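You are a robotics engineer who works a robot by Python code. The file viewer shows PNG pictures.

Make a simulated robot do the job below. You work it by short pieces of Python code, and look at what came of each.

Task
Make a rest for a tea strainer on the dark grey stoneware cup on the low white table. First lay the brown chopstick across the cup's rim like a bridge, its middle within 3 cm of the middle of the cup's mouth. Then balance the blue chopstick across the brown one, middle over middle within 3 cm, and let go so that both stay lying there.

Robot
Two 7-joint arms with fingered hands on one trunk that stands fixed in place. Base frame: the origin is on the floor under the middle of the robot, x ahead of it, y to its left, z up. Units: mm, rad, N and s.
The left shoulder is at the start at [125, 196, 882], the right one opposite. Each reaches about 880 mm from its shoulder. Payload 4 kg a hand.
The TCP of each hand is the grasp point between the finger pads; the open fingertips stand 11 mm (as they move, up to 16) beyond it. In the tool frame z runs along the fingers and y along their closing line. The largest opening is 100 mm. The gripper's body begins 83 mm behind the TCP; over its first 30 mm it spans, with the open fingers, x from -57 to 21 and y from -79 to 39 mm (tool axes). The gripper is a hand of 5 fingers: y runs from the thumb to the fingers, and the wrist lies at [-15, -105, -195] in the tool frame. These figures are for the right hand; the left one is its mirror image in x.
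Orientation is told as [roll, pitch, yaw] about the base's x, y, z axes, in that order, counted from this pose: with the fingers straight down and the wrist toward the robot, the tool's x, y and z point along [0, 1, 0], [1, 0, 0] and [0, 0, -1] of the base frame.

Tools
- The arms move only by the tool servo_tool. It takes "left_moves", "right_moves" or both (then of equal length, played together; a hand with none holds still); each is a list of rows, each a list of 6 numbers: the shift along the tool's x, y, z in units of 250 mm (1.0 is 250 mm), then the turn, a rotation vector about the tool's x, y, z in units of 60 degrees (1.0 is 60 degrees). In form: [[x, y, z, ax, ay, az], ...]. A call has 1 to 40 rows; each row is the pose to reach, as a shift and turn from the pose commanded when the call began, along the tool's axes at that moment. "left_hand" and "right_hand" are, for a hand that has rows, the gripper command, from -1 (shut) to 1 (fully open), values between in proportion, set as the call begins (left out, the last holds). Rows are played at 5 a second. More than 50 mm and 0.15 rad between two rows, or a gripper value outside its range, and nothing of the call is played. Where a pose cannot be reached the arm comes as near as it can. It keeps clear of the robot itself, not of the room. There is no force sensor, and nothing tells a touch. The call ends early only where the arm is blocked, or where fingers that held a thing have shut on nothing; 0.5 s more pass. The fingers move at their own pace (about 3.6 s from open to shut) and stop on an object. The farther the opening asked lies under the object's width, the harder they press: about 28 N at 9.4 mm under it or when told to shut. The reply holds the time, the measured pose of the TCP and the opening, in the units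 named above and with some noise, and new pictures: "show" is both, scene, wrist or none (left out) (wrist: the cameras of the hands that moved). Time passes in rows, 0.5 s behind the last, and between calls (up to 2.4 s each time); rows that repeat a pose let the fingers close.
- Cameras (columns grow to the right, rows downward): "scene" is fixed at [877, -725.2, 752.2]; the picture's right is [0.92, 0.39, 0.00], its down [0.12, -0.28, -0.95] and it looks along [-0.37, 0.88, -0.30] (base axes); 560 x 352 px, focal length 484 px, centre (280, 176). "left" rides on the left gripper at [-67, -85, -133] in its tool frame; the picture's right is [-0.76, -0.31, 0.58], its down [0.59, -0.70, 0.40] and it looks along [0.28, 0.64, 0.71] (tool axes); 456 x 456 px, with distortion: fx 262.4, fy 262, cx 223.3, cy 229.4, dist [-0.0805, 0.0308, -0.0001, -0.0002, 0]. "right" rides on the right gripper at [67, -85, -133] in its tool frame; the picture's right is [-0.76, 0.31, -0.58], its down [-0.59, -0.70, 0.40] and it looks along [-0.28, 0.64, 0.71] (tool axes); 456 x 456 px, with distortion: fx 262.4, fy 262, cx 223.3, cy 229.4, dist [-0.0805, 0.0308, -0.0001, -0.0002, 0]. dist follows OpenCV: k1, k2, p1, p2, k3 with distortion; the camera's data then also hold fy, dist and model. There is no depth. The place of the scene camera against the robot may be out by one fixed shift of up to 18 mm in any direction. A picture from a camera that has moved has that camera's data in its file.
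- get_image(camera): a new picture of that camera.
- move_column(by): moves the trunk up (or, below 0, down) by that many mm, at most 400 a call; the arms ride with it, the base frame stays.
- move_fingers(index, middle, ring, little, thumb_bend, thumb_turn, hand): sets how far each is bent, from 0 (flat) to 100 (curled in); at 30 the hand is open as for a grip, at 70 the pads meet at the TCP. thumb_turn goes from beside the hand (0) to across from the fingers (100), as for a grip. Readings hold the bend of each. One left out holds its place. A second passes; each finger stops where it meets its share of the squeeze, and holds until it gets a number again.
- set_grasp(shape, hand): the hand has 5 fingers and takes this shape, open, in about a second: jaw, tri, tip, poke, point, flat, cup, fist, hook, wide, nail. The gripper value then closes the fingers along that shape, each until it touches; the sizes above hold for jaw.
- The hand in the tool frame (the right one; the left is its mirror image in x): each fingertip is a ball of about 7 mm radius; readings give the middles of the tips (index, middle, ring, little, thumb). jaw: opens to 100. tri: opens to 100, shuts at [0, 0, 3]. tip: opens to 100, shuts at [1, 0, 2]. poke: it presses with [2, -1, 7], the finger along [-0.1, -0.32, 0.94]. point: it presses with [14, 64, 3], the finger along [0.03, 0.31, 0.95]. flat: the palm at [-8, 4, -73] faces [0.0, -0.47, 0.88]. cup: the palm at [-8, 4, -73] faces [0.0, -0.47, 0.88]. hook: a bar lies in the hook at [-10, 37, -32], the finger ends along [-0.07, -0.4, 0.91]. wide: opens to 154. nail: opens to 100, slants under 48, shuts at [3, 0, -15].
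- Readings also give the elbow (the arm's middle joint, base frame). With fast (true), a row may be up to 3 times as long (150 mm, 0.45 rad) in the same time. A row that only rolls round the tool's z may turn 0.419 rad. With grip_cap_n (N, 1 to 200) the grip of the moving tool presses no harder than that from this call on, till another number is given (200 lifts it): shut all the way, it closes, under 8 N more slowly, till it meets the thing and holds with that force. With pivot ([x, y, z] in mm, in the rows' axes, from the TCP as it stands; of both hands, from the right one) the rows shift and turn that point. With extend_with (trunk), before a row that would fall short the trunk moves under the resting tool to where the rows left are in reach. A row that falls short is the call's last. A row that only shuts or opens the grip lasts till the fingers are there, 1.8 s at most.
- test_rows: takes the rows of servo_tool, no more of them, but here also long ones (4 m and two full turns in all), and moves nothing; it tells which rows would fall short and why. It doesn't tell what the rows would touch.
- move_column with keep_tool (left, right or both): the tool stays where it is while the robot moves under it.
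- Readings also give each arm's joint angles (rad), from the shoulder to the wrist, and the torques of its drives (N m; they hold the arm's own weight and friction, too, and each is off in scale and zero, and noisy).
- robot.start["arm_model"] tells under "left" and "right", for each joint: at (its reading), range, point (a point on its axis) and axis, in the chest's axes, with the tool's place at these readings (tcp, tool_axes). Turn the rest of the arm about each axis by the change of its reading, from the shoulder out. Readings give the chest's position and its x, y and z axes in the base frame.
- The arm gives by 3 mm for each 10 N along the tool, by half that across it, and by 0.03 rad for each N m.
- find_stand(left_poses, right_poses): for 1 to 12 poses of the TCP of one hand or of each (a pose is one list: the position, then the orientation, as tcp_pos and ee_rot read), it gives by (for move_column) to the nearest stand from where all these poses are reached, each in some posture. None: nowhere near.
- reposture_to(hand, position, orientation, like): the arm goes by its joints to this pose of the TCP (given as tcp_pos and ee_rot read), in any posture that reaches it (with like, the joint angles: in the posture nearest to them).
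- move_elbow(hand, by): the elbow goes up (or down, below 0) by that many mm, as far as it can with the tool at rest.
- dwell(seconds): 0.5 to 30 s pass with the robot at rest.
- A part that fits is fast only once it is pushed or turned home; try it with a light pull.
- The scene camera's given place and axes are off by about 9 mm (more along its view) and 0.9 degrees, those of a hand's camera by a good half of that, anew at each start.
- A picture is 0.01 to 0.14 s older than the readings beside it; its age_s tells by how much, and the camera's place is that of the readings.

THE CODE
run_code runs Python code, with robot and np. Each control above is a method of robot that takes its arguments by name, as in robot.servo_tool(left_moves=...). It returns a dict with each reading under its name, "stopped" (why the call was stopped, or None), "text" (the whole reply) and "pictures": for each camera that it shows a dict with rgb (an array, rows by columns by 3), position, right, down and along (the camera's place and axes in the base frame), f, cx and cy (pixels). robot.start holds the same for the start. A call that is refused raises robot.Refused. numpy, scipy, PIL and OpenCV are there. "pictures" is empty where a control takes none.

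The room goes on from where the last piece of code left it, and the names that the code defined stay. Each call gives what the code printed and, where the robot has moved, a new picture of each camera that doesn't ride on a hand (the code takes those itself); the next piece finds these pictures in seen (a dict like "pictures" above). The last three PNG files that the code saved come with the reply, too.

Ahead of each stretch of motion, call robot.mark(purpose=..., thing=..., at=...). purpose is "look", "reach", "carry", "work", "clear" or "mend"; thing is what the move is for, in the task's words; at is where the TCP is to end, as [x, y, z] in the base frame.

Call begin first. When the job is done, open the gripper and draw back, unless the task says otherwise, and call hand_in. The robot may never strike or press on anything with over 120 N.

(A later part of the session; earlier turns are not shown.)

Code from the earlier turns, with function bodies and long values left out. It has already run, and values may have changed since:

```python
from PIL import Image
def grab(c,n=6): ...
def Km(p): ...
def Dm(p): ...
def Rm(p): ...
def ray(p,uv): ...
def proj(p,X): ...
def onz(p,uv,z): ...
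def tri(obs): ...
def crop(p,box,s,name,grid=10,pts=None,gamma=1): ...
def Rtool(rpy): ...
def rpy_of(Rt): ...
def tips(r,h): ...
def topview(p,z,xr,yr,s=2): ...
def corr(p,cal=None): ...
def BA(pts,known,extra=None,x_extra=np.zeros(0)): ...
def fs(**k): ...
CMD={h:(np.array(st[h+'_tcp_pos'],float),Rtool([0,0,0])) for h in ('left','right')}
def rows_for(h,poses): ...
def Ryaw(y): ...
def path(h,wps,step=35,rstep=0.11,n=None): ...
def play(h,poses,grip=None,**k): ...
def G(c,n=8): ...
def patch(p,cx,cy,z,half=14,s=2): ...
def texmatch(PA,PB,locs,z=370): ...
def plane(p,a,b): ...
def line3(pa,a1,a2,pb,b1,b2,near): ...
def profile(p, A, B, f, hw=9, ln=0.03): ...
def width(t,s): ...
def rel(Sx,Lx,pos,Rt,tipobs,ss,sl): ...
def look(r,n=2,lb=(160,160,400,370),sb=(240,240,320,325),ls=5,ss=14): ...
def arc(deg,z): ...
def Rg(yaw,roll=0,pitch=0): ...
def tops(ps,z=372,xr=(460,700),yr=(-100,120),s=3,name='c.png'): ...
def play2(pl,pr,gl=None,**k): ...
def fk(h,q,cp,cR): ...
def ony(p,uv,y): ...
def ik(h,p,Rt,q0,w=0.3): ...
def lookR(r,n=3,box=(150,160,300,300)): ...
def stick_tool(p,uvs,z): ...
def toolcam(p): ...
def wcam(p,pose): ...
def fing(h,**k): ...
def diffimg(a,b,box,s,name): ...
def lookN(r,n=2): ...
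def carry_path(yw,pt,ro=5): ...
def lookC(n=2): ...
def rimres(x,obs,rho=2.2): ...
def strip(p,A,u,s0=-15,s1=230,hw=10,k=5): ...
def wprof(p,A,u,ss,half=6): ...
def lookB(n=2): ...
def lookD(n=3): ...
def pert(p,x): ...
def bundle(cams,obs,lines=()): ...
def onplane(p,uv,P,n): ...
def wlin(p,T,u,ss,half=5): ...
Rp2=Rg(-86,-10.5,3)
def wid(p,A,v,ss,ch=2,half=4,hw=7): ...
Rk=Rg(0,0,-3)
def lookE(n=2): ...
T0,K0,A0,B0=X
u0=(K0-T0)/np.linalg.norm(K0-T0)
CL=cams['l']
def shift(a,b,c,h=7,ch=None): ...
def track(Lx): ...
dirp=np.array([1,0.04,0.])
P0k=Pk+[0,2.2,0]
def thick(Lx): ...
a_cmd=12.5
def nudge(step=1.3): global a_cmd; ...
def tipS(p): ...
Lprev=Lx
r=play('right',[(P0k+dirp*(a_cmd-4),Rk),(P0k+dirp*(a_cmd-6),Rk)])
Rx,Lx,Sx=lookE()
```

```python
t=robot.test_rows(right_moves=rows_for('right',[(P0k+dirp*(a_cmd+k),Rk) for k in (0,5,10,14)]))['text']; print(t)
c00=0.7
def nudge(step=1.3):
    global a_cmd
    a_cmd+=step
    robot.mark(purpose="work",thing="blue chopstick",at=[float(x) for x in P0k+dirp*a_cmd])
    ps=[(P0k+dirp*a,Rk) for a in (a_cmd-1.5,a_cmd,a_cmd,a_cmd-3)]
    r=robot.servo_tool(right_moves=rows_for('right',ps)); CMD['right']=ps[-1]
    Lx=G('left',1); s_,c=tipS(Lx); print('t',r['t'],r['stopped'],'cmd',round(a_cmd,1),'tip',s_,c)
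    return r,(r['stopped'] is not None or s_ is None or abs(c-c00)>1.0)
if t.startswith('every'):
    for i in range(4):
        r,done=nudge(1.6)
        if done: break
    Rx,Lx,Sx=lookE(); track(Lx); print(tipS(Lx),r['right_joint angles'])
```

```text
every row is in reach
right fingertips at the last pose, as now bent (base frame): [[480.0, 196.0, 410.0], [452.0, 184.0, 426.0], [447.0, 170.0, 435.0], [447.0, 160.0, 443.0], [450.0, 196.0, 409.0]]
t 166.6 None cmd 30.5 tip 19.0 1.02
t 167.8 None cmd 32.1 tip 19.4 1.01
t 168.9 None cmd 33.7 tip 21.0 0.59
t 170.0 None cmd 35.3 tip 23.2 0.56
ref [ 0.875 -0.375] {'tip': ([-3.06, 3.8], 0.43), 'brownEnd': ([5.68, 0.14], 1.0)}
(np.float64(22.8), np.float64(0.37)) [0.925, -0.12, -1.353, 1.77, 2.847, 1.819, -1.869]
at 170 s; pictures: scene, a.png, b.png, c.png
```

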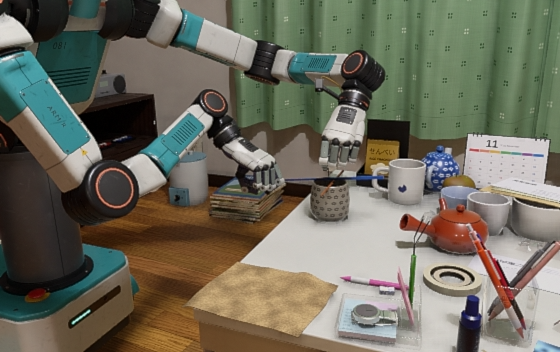

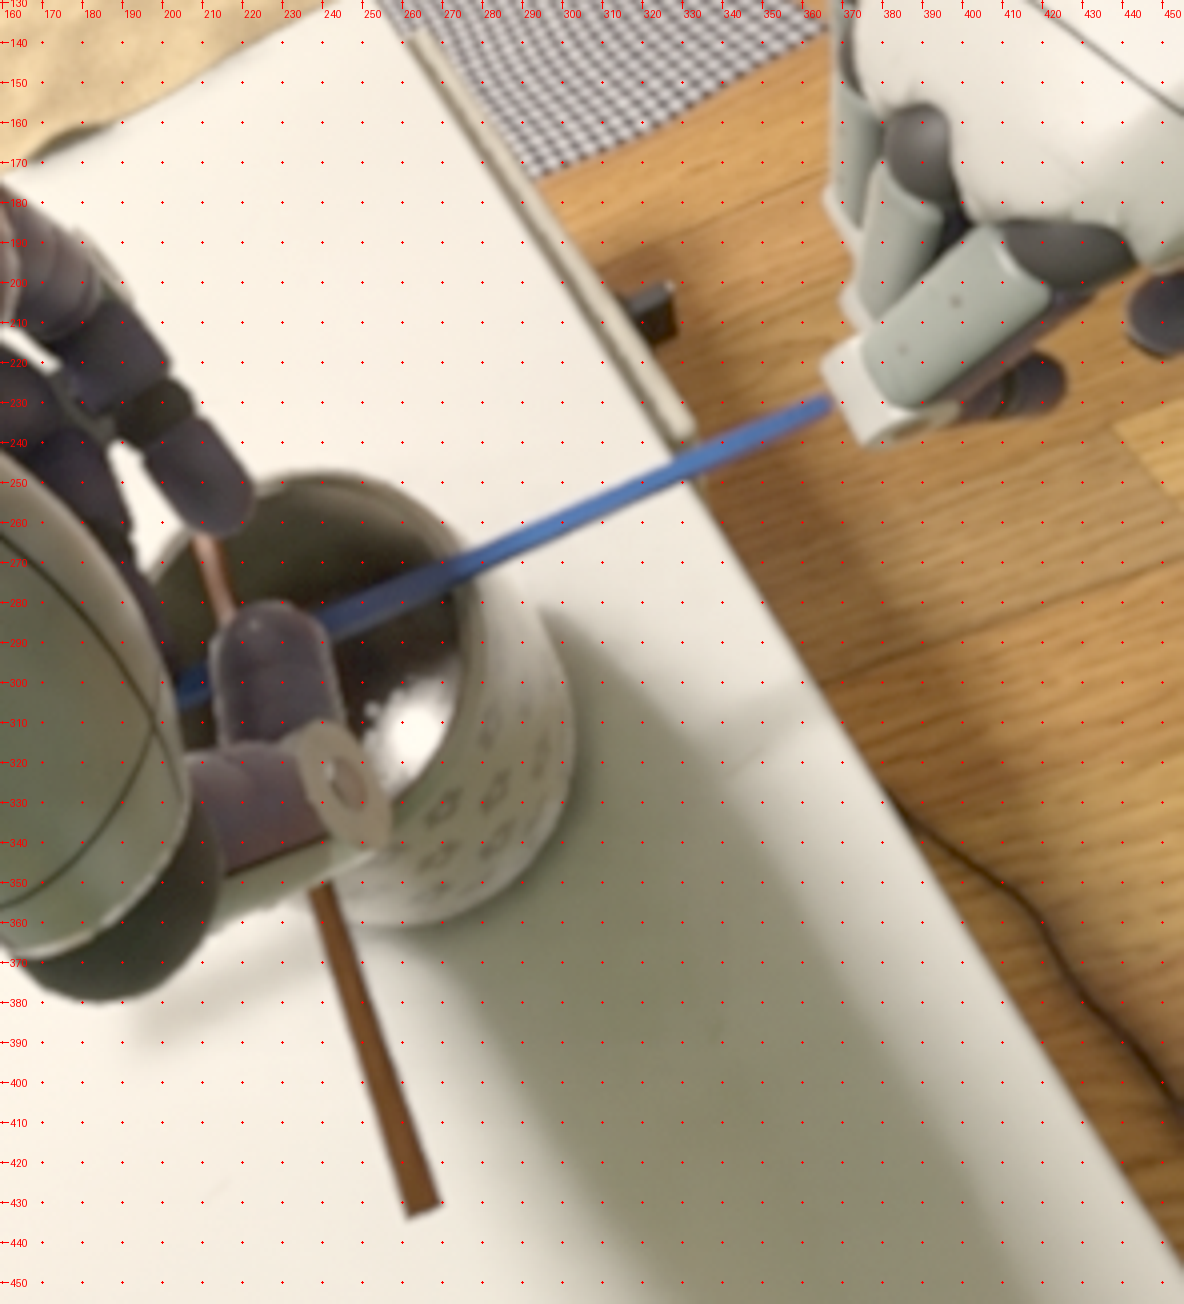

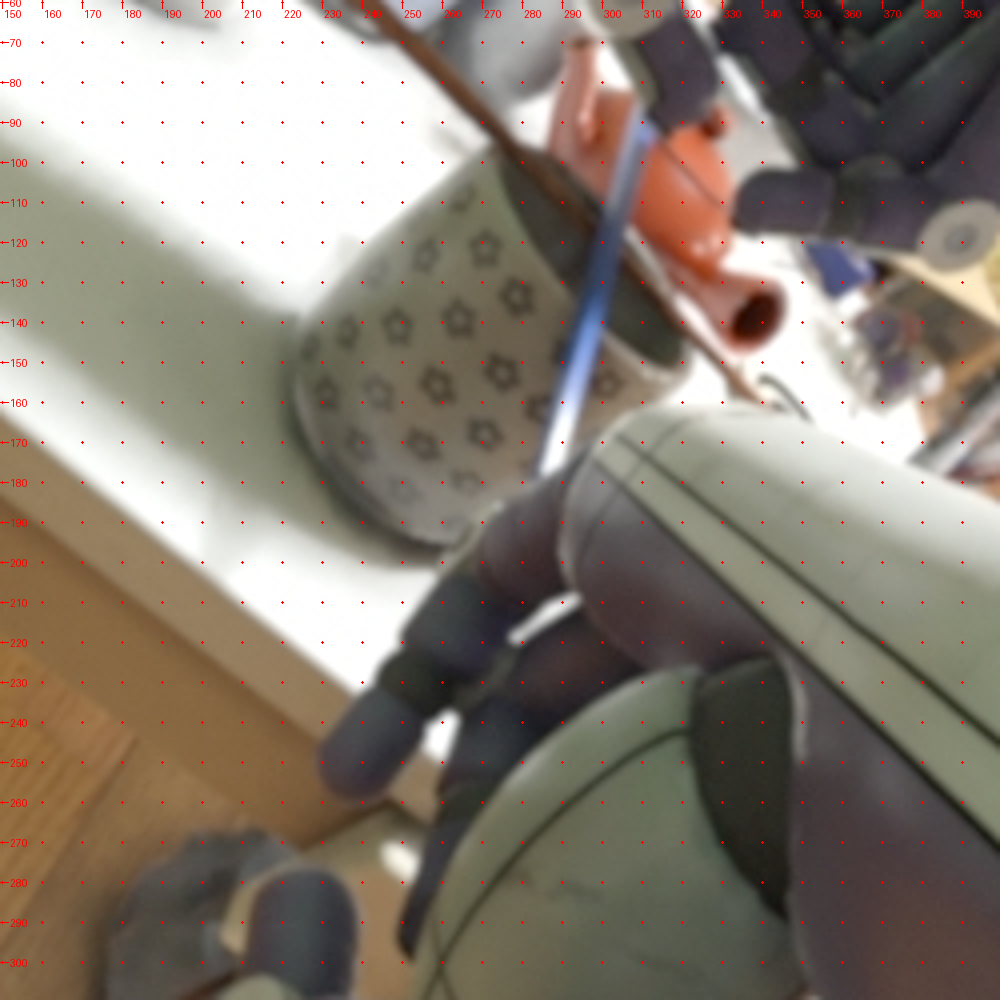

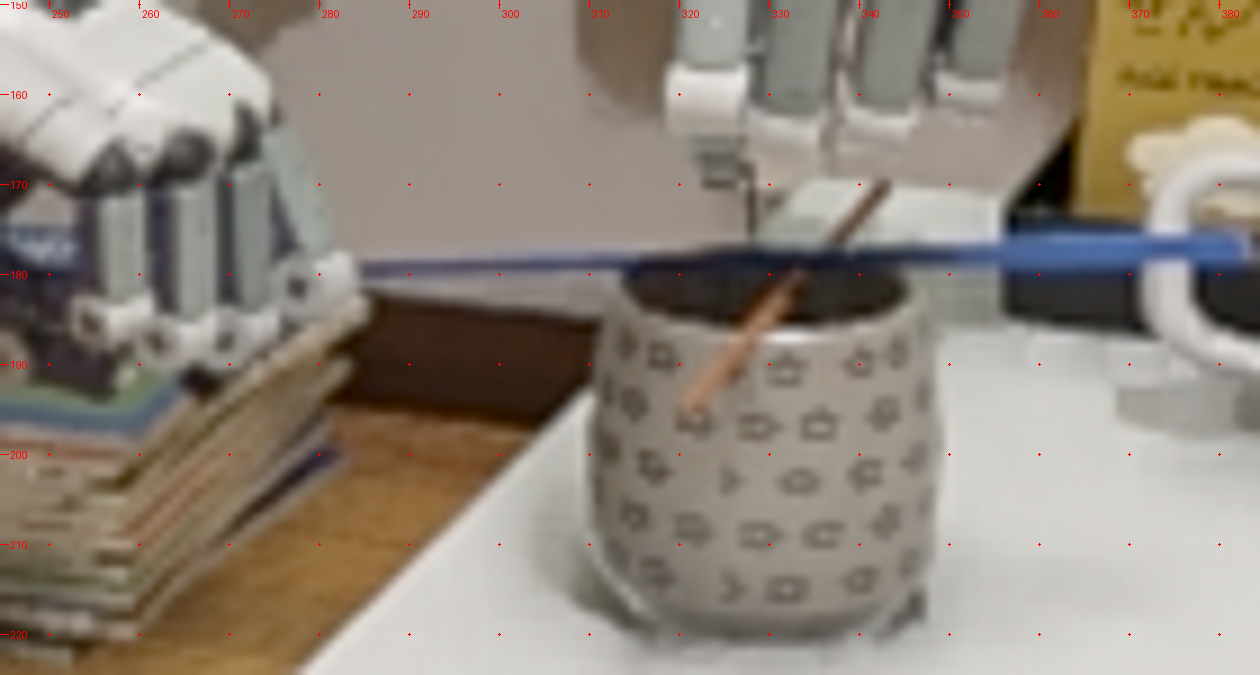

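```python
def tipS(p):
    q=dict(CL,rgb=p['rgb']); im,_=strip(q,T0,u0,s0=-10,s1=70,hw=8); b=(im[...,2]-im[...,0])/im.mean()
    t=np.arange(-8,8,.2); w=np.clip(b[:,245:275].mean(1),0,None)
    if w.sum()<1: return None,None
    c=(w@t)/w.sum(); j=int(round((c+8)*5)); pr=b[max(j-3,0):j+4].mean(0); th=0.25*pr[245:275].mean()
    i=np.where(pr<th)[0]; i=i[i<245][-1]
    return round(i/5-10,1),round(c,2)
c00=0.5
for i in range(4):
    r,done=nudge(1.5)
    if done: break
Rx,Lx,Sx=lookE(); print(tipS(Lx),r['right_joint angles'])
```

```text
t 171.5 None cmd 36.8 tip 23.0 -0.53
(np.float64(24.0), np.float64(0.51)) [0.925, -0.12, -1.349, 1.768, 2.847, 1.817, -1.873]
at 172 s; pictures: scene, a.png, b.png, c.png
```

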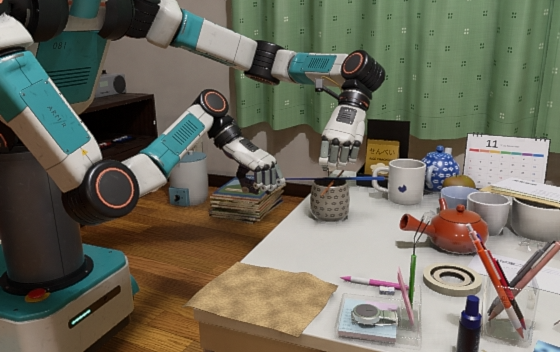

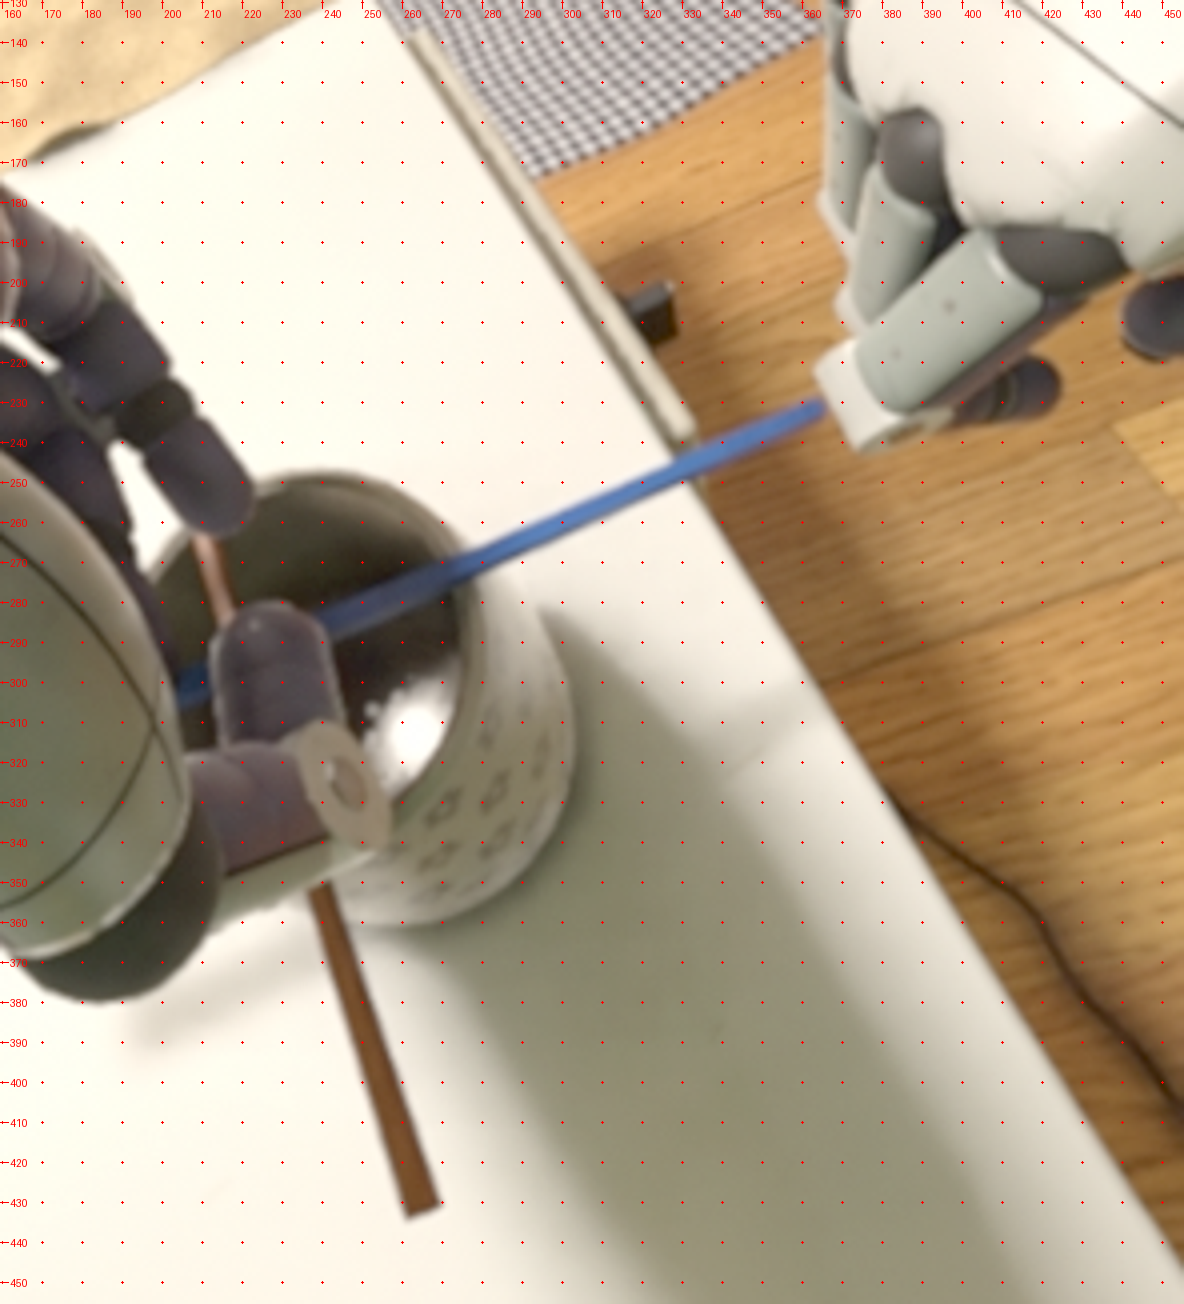

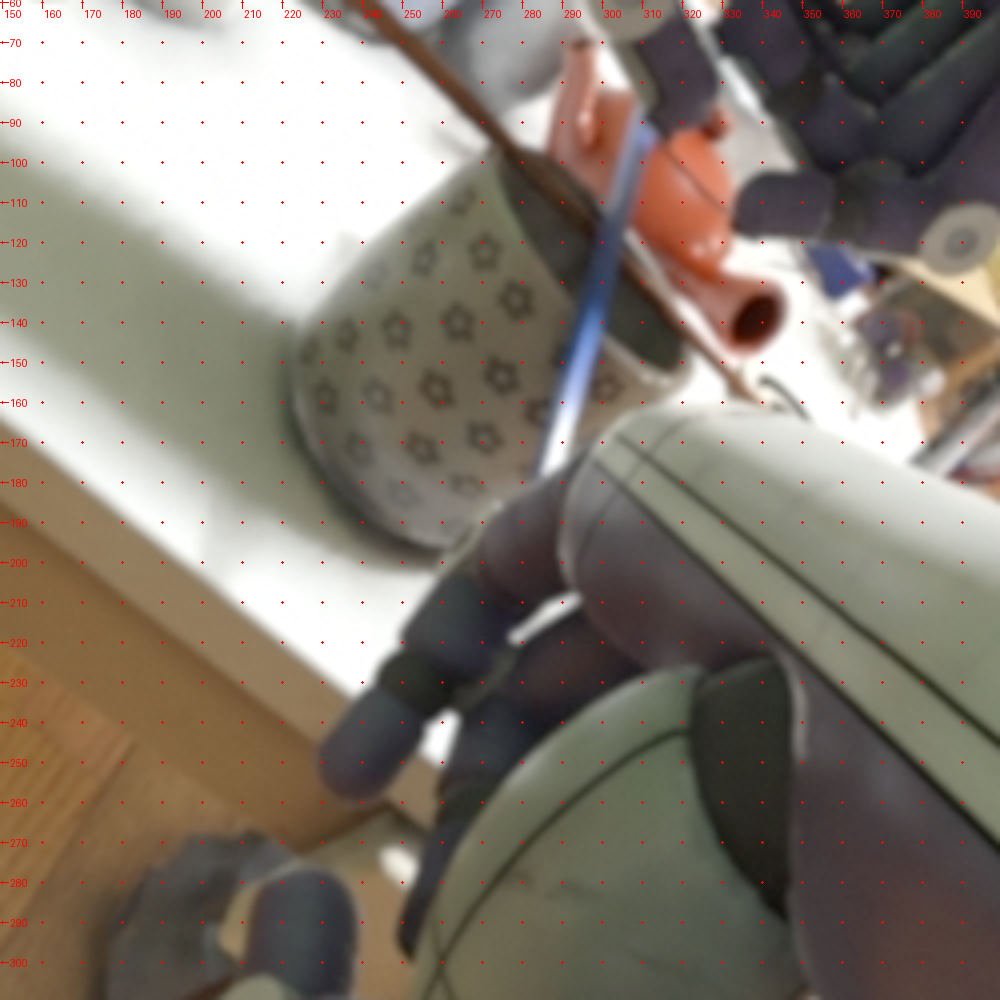

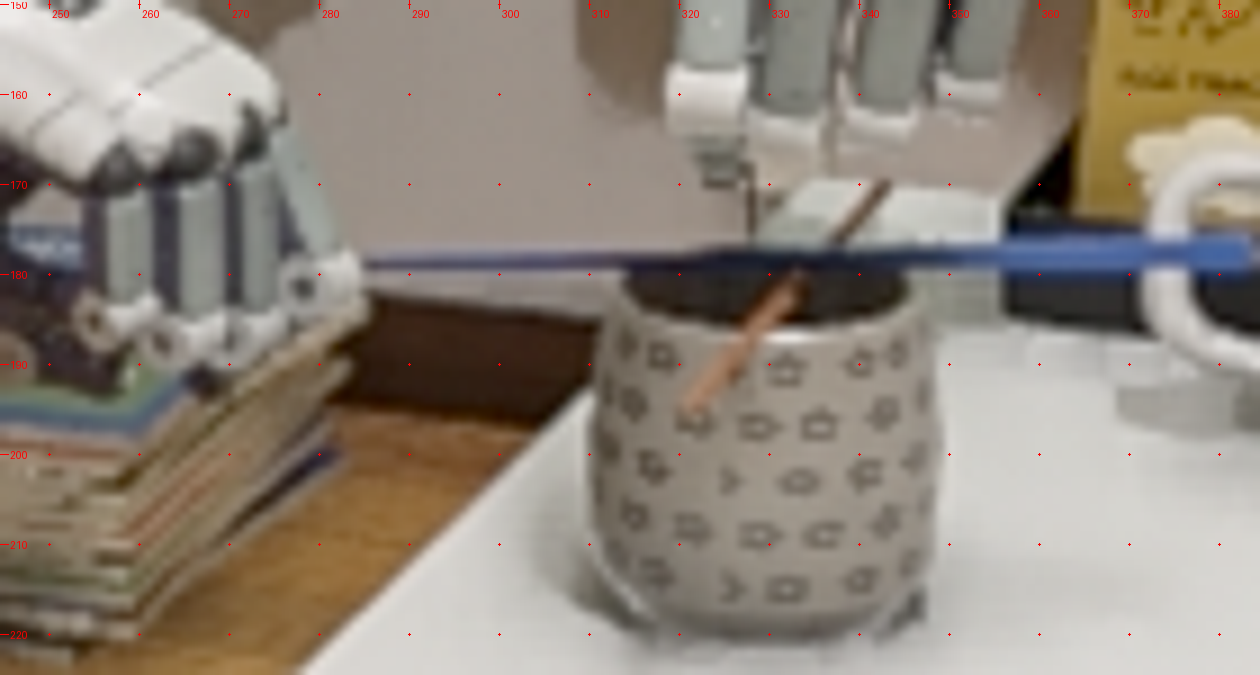

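```python
print(CMD, a_cmd, c00)
Rx,Lx,Sx=lookE()
print(tipS(Lx))
```

```text
{'left': (array([603.40286051, 198.37240487, 465.36191124]), array([[ 0.98019445,  0.06966087, -0.18538125],
       [ 0.07810263, -0.99619692,  0.03862213],
       [-0.18198578, -0.05233596, -0.98190739]])), 'right': (array([456.44576334, 191.68364995, 394.52677238]), array([[ 0.        ,  0.99862953,  0.05233596],
       [ 1.        ,  0.        ,  0.        ],
       [ 0.        ,  0.05233596, -0.99862953]]))} 36.80000000000001 0.5
(np.float64(22.2), np.float64(-2.6))
at 174 s; pictures: a.png, b.png, c.png
```

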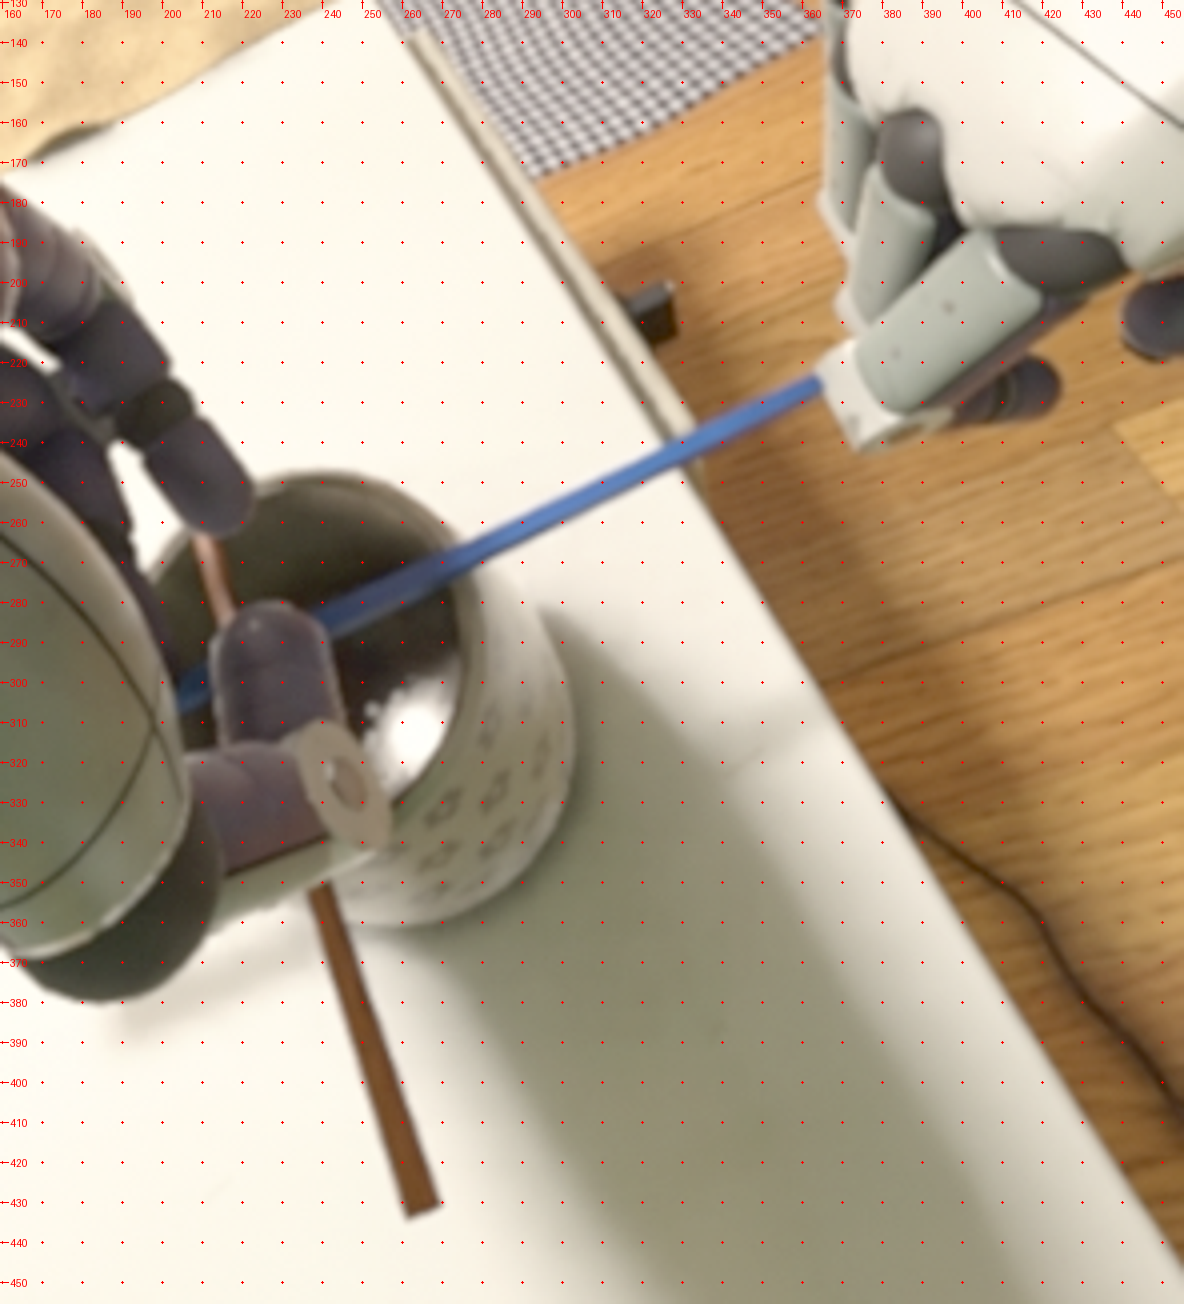

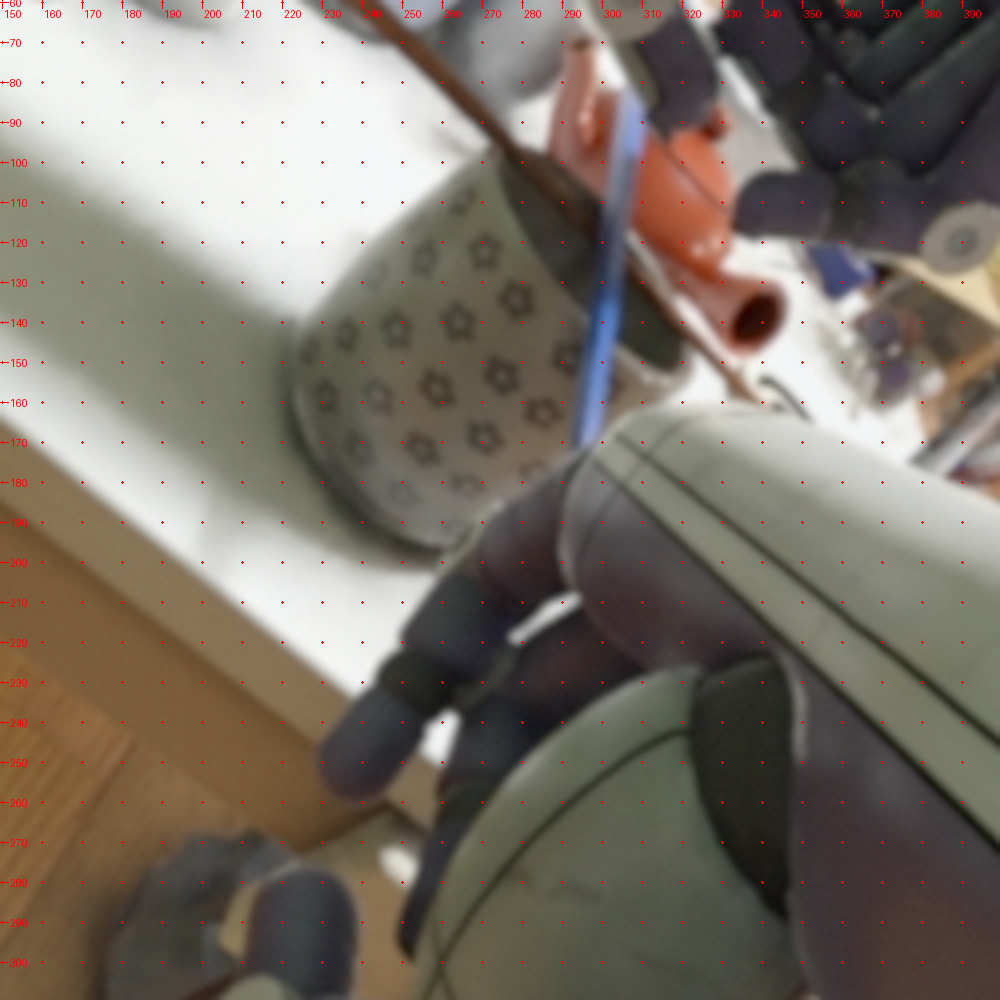

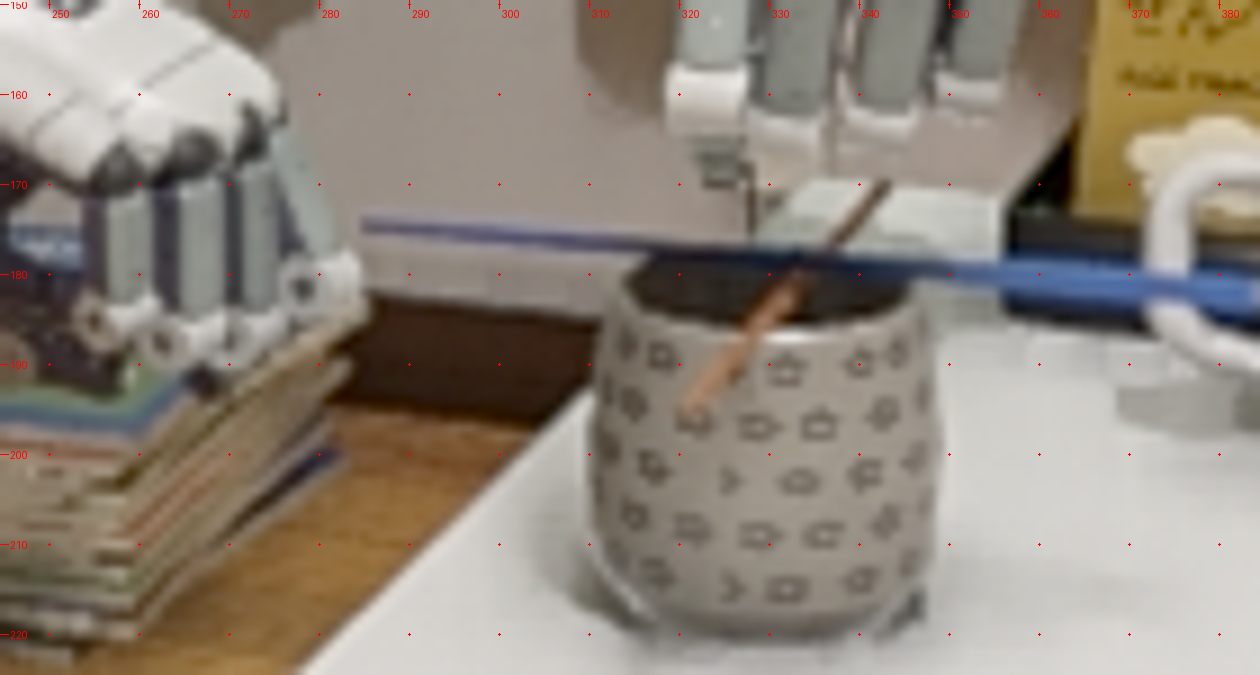

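```python
def blueline(p):
    im=p['rgb'].astype(float); b=im[...,2]-(im[...,0]+im[...,1])/2
    out=[]
    for u0_,u1_ in ((287,293),(300,306),(362,368),(378,384)):
        col=b[165:195,u0_:u1_].mean(1); w=np.clip(col-col.max()*0.4,0,None)
        out.append(round(float((w@np.arange(165,195))/w.sum()),2))
    return out
for i in range(6):
    r=robot.get_image(camera='scene'); p=r['pictures']['scene']
    print(r.get('t'),blueline(p))
Lx=G('left',1); print(tipS(Lx))
```

```text
None [174.32, 175.45, 181.09, 182.44]
None [174.32, 175.44, 181.09, 182.47]
None [174.34, 175.45, 181.08, 182.47]
None [174.3, 175.45, 181.09, 182.45]
None [174.32, 175.45, 181.09, 182.46]
None [174.33, 175.45, 181.08, 182.45]
(np.float64(21.8), np.float64(-3.92))
at 176 s; pictures: none, as the robot has not moved
```

```python
Rx=G('right',2);Lx=G('left',2);Sx=G('scene',3)
crop(Lx,(160,130,456,456),4,'a.png',grid=10,gamma=.6)
crop(Rx,(250,70,360,190),9,'b.png',grid=10,gamma=.7)
crop(Sx,(275,155,400,225),10,'c.png',grid=10,gamma=.6)
```

```text
at 176 s; pictures: a.png, b.png, c.png
```

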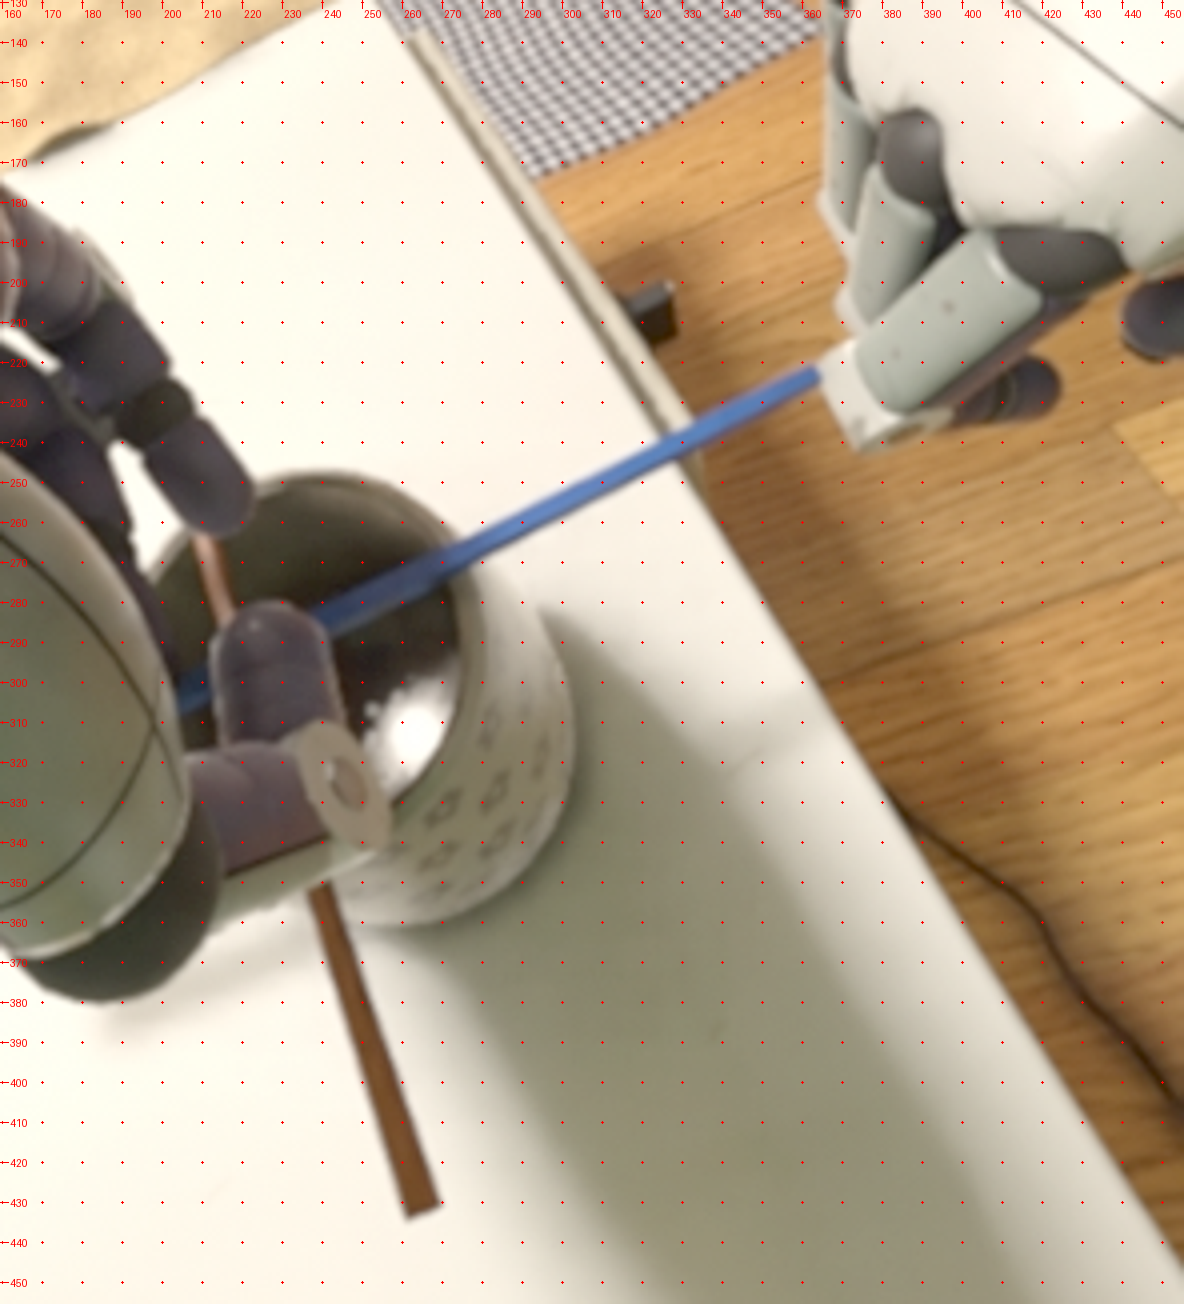

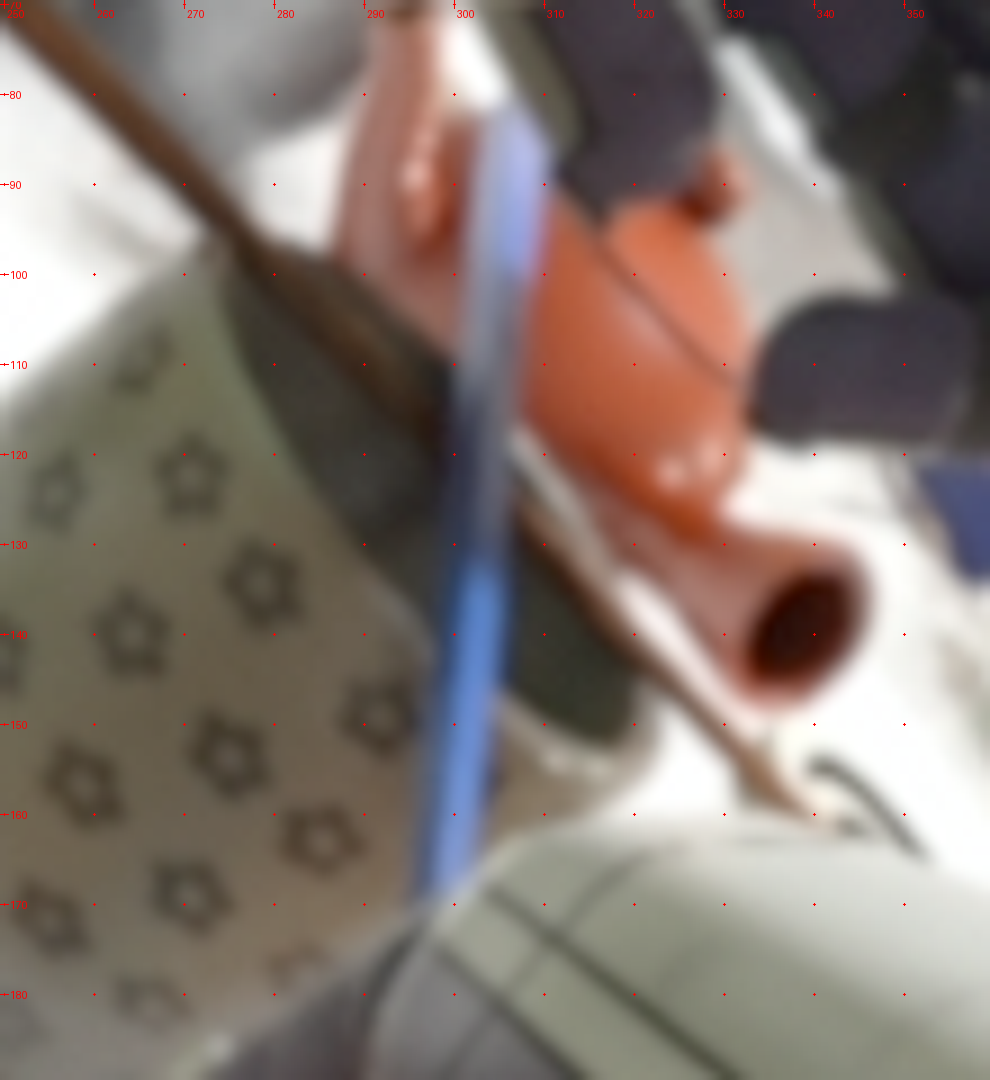

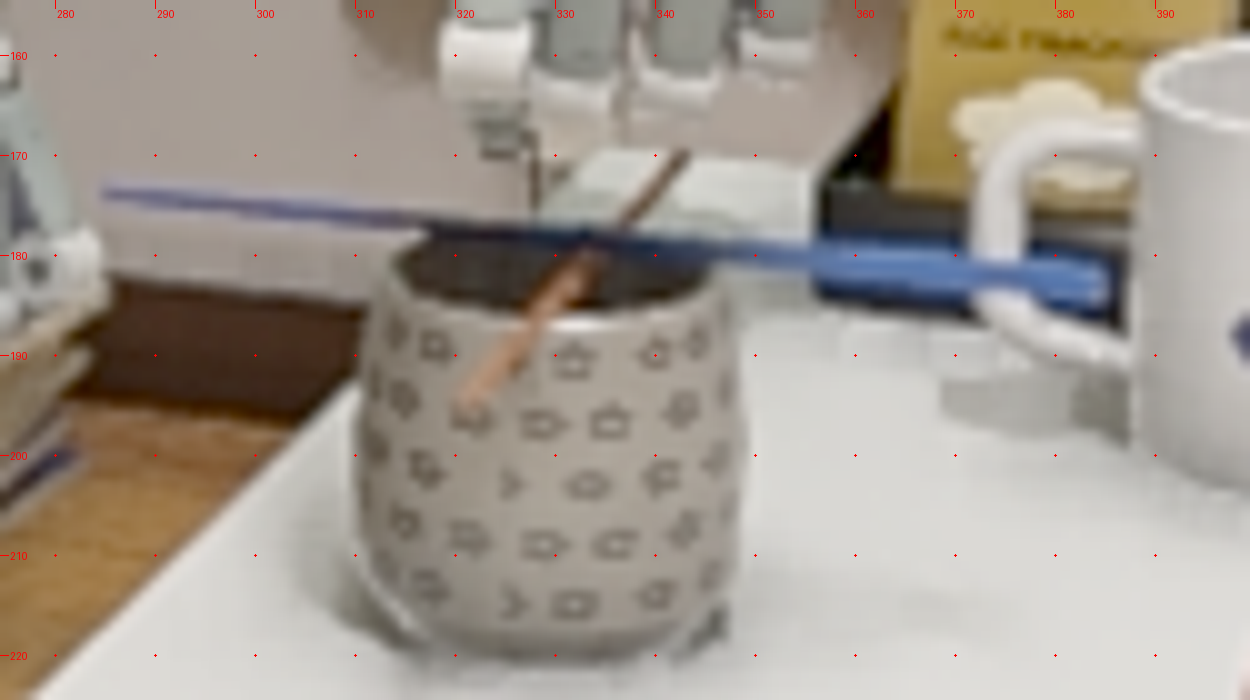

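```python
cams={'l':corr(Lx),'r':corr(Rx),'s':corr(Sx)}
obs={'T':{'l':(364,222.3),'s':(284.6,173.8)},'K':{'r':(306.3,84.5),'s':(384.8,182.8)},'A':{'l':(265,432),'s':(343,170)},'B':{'r':(340,162.5),'s':(321,195)}}
X,cs=bundle(cams,obs,lines=[('l',0,1,(260,275)),('l',0,1,(208,302)),('r',0,1,(299.5,160)),('l',2,3,(211,265)),('r',2,3,(260,81))])
pr=path('right',[(np.array([425,186,396.]),Rk),(np.array([405,130,410.]),Rg(0,0,-5)),(np.array([415,40,440.]),Rg(5,2,-12)),(np.array([440,-50,480.]),Rg(12,4,-22))],step=35)
pl=path('left',[(CMD['left'][0]+[0,0,35],Rp2),(np.array([585,250,545.]),Rg(-80,-9,2)),(np.array([520,360,560.]),Rg(-58,-3,0))],n=len(pr))
print(len(pr)); 
for a,b in zip(pl,pr): print(a[0].round(),b[0].round())
print(robot.test_rows(left_moves=rows_for('left',pl),right_moves=rows_for('right',pr))['text'])
Image.fromarray(Sx['rgb']).resize((1680,1056),Image.BICUBIC).save('c.png')
```

```text
[[514.  198.4 453. ]
 [724.9 201.1 451.1]
 [618.3 280.9 444.5]
 [619.7 130.4 441.9]] cost 67.2 len 210.9 150.6
s blue 105.1 s brown 81.2 dz centres 9.0 tilt -0.54 angle 90.2
11
[603. 198. 480.] [437. 190. 395.]
[603. 198. 497.] [421. 183. 397.]
[602. 204. 515.] [410. 159. 402.]
[595. 224. 533.] [405. 127. 411.]
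[586. 249. 545.] [407.  96. 420.]
[576. 270. 550.] [411.  65. 431.]
[564. 291. 554.] [416.  35. 442.]
[552. 312. 557.] [422.   8. 453.]
[540. 331. 559.] [428. -16. 464.]
[529. 348. 560.] [435. -36. 473.]
[520. 360. 560.] [440. -50. 480.]
right hand would fall short: row 9, 10, 11 (row 9: joint 4 at its end (1 is at the shoulder); short by 19.0 mm and 0.035 rad; the last pose is in reach with the trunk moved by 50.0 mm; with extend_with the robot looks for a place from which the rows are in reach)
left fingertips at the last pose, as now bent (base frame): [[526.0, 346.0, 576.0], [522.0, 376.0, 592.0], [533.0, 388.0, 601.0], [543.0, 393.0, 608.0], [510.0, 372.0, 576.0]]
right fingertips at the last pose, as now bent (base frame): [[448.0, -46.0, 499.0], [420.0, -65.0, 505.0], [417.0, -81.0, 511.0], [416.0, -92.0, 517.0], [421.0, -52.0, 489.0]]
at 176 s; pictures: scene, c.png
```

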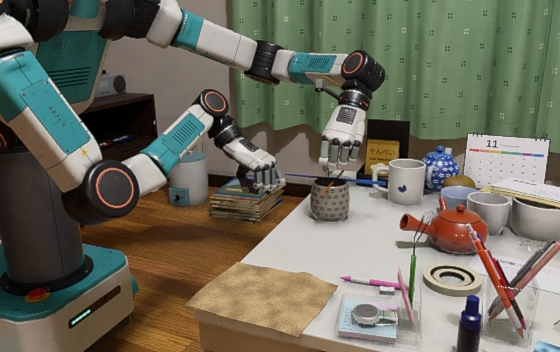

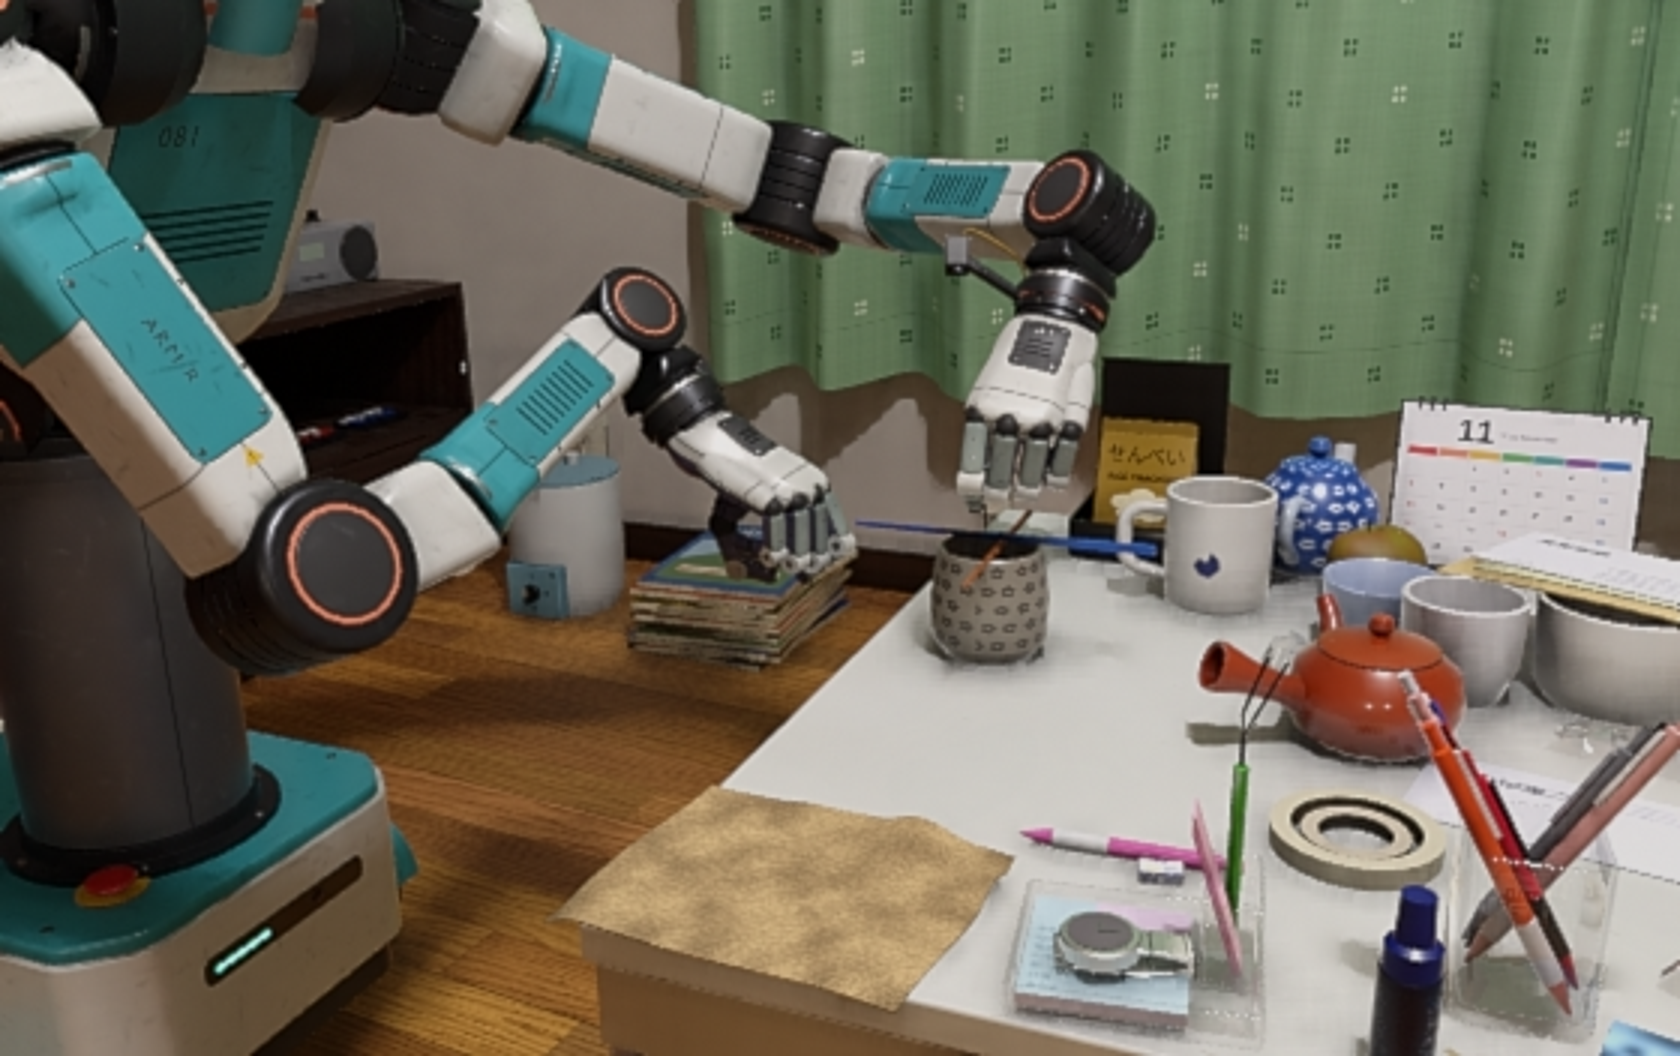

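```python
sv=dict(CMD)
pr1=path('right',[(np.array([422,184,396.]),Rk)],n=3)
pl1=path('left',[(CMD['left'][0]+[0,0,45],Rp2)],n=3)
CMD['right']=pr1[-1];CMD['left']=pl1[-1]
pr2=path('right',[(np.array([418,130,408.]),Rg(2,1,-7)),(np.array([428,70,422.]),Rg(6,2,-12)),(np.array([480,-40,452.]),Rg(15,5,-25))],n=11)
pl2=path('left',[(np.array([585,250,545.]),Rg(-80,-9,2)),(np.array([520,360,560.]),Rg(-58,-3,0))],n=11)
CMD.update(sv)
t=robot.test_rows(left_moves=rows_for('left',pl1+pl2),right_moves=rows_for('right',pr1+pr2))['text']; print(t)
if 'fall short' not in t or 'no row' in t.lower():
    robot.mark(purpose="clear",thing="blue chopstick",at=[480.,-40.,452.])
    r=play2(pl1,pr1)
    if r['stopped'] is None:
        r=play2(pl2,pr2,gl=1.0,right_hand=1.0)
        Sx=G('scene',1); print(blueline(Sx))
        crop(Sx,(275,155,400,225),10,'c.png',grid=10,gamma=.6)
```

```text
every row is in reach
left fingertips at the last pose, as now bent (base frame): [[526.0, 346.0, 576.0], [522.0, 376.0, 592.0], [533.0, 388.0, 601.0], [543.0, 393.0, 608.0], [510.0, 372.0, 576.0]]
right fingertips at the last pose, as now bent (base frame): [[487.0, -36.0, 471.0], [460.0, -57.0, 475.0], [457.0, -73.0, 481.0], [457.0, -84.0, 487.0], [460.0, -43.0, 460.0]]
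t: 177.0
left_tcp_pos: [603.5, 198.5, 511.2]
left_ee_rot: [-0.188, 0.047, -1.504]
left_finger_gap: 14.6
left_shape: nail
left_bend: [74.0, 91.0, 94.0, 96.0, 48.0, 100.0]
left_fingertips: [[-3.7, 15.5, -14.8], [8.5, -11.9, -31.8], [23.7, -17.4, -40.8], [33.9, -15.8, -49.2], [-3.2, -15.0, -14.9]]
left_joint angles: [1.487, 0.885, -0.99, 1.585, 1.794, -1.447, -0.866]
left_joint torques: [11.92, 5.87, 5.15, 1.25, 1.24, 0.15, -0.06]
left_elbow: [362.3, 448.4, 681.8]
right_tcp_pos: [421.8, 184.0, 395.5]
right_ee_rot: [0.002, -0.055, -0.001]
right_finger_gap: 13.9
right_shape: nail
right_bend: [74.0, 91.0, 94.0, 96.0, 48.0, 100.0]
right_fingertips: [[3.0, 15.0, -14.5], [-9.7, -12.4, -31.8], [-23.2, -16.0, -42.1], [-32.9, -16.2, -49.1], [3.0, -15.4, -15.9]]
right_joint angles: [0.887, -0.099, -1.41, 1.848, 2.808, 1.88, -1.841]
right_joint torques: [7.47, -9.23, 3.86, 5.85, -0.75, -0.05, -0.09]
right_elbow: [291.8, -132.4, 482.2]
left joints allow a turn about the tool's z of: [2.269, -3.84]
right joints allow a turn about the tool's z of: [0.524, -0.524]
trunk travel left (down, up): [-1.0, 746.0]
chest position: [141.3, 0.1, 803.8]
chest axes: [[0.8815, 0.0, -0.4721], [-0.0001, 1.0, -0.0002], [0.4721, 0.0002, 0.8815]]
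t: 179.9
left_tcp_pos: [521.5, 360.6, 562.7]
left_ee_rot: [-0.051, 0.0, -1.013]
left_finger_gap: 97.5
left_shape: nail
left_bend: [30.0, 91.0, 94.0, 96.0, 33.0, 98.0]
left_fingertips: [[-0.2, 55.2, -0.3], [8.5, -11.9, -31.8], [23.7, -17.4, -40.8], [33.9, -15.8, -49.2], [-1.3, -57.9, 1.9]]
left_joint angles: [1.223, 1.613, -0.867, 1.944, 2.058, -0.984, -0.838]
left_joint torques: [5.73, 12.76, 5.42, -0.9, 0.8, 0.25, -0.06]
left_elbow: [181.5, 541.8, 800.6]
right_tcp_pos: [480.1, -39.0, 451.4]
right_ee_rot: [0.086, -0.434, 0.264]
right_finger_gap: 99.6
right_shape: nail
right_bend: [30.0, 91.0, 94.0, 96.0, 26.0, 97.0]
right_fingertips: [[0.6, 55.6, 0.0], [-9.7, -12.4, -31.8], [-23.2, -16.0, -42.1], [-33.1, -16.4, -47.4], [-0.5, -57.6, 3.0]]
right_joint angles: [0.679, 0.773, -1.093, 2.471, 2.751, 1.182, -1.998]
right_joint torques: [6.5, 3.5, 4.63, 6.78, -0.96, -0.32, -0.07]
right_elbow: [219.7, -414.7, 538.2]
left joints allow a turn about the tool's z of: [2.618, -3.142]
right joints allow a turn about the tool's z of: [1.745, -1.571]
trunk travel left (down, up): [-1.0, 746.0]
chest position: [141.6, -0.0, 803.1]
chest axes: [[0.881, 0.0001, -0.4731], [-0.0001, 1.0, -0.0001], [0.4731, 0.0001, 0.881]]
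[174.32, 175.4, 181.14, 182.59]
at 180 s; pictures: scene, c.png
```

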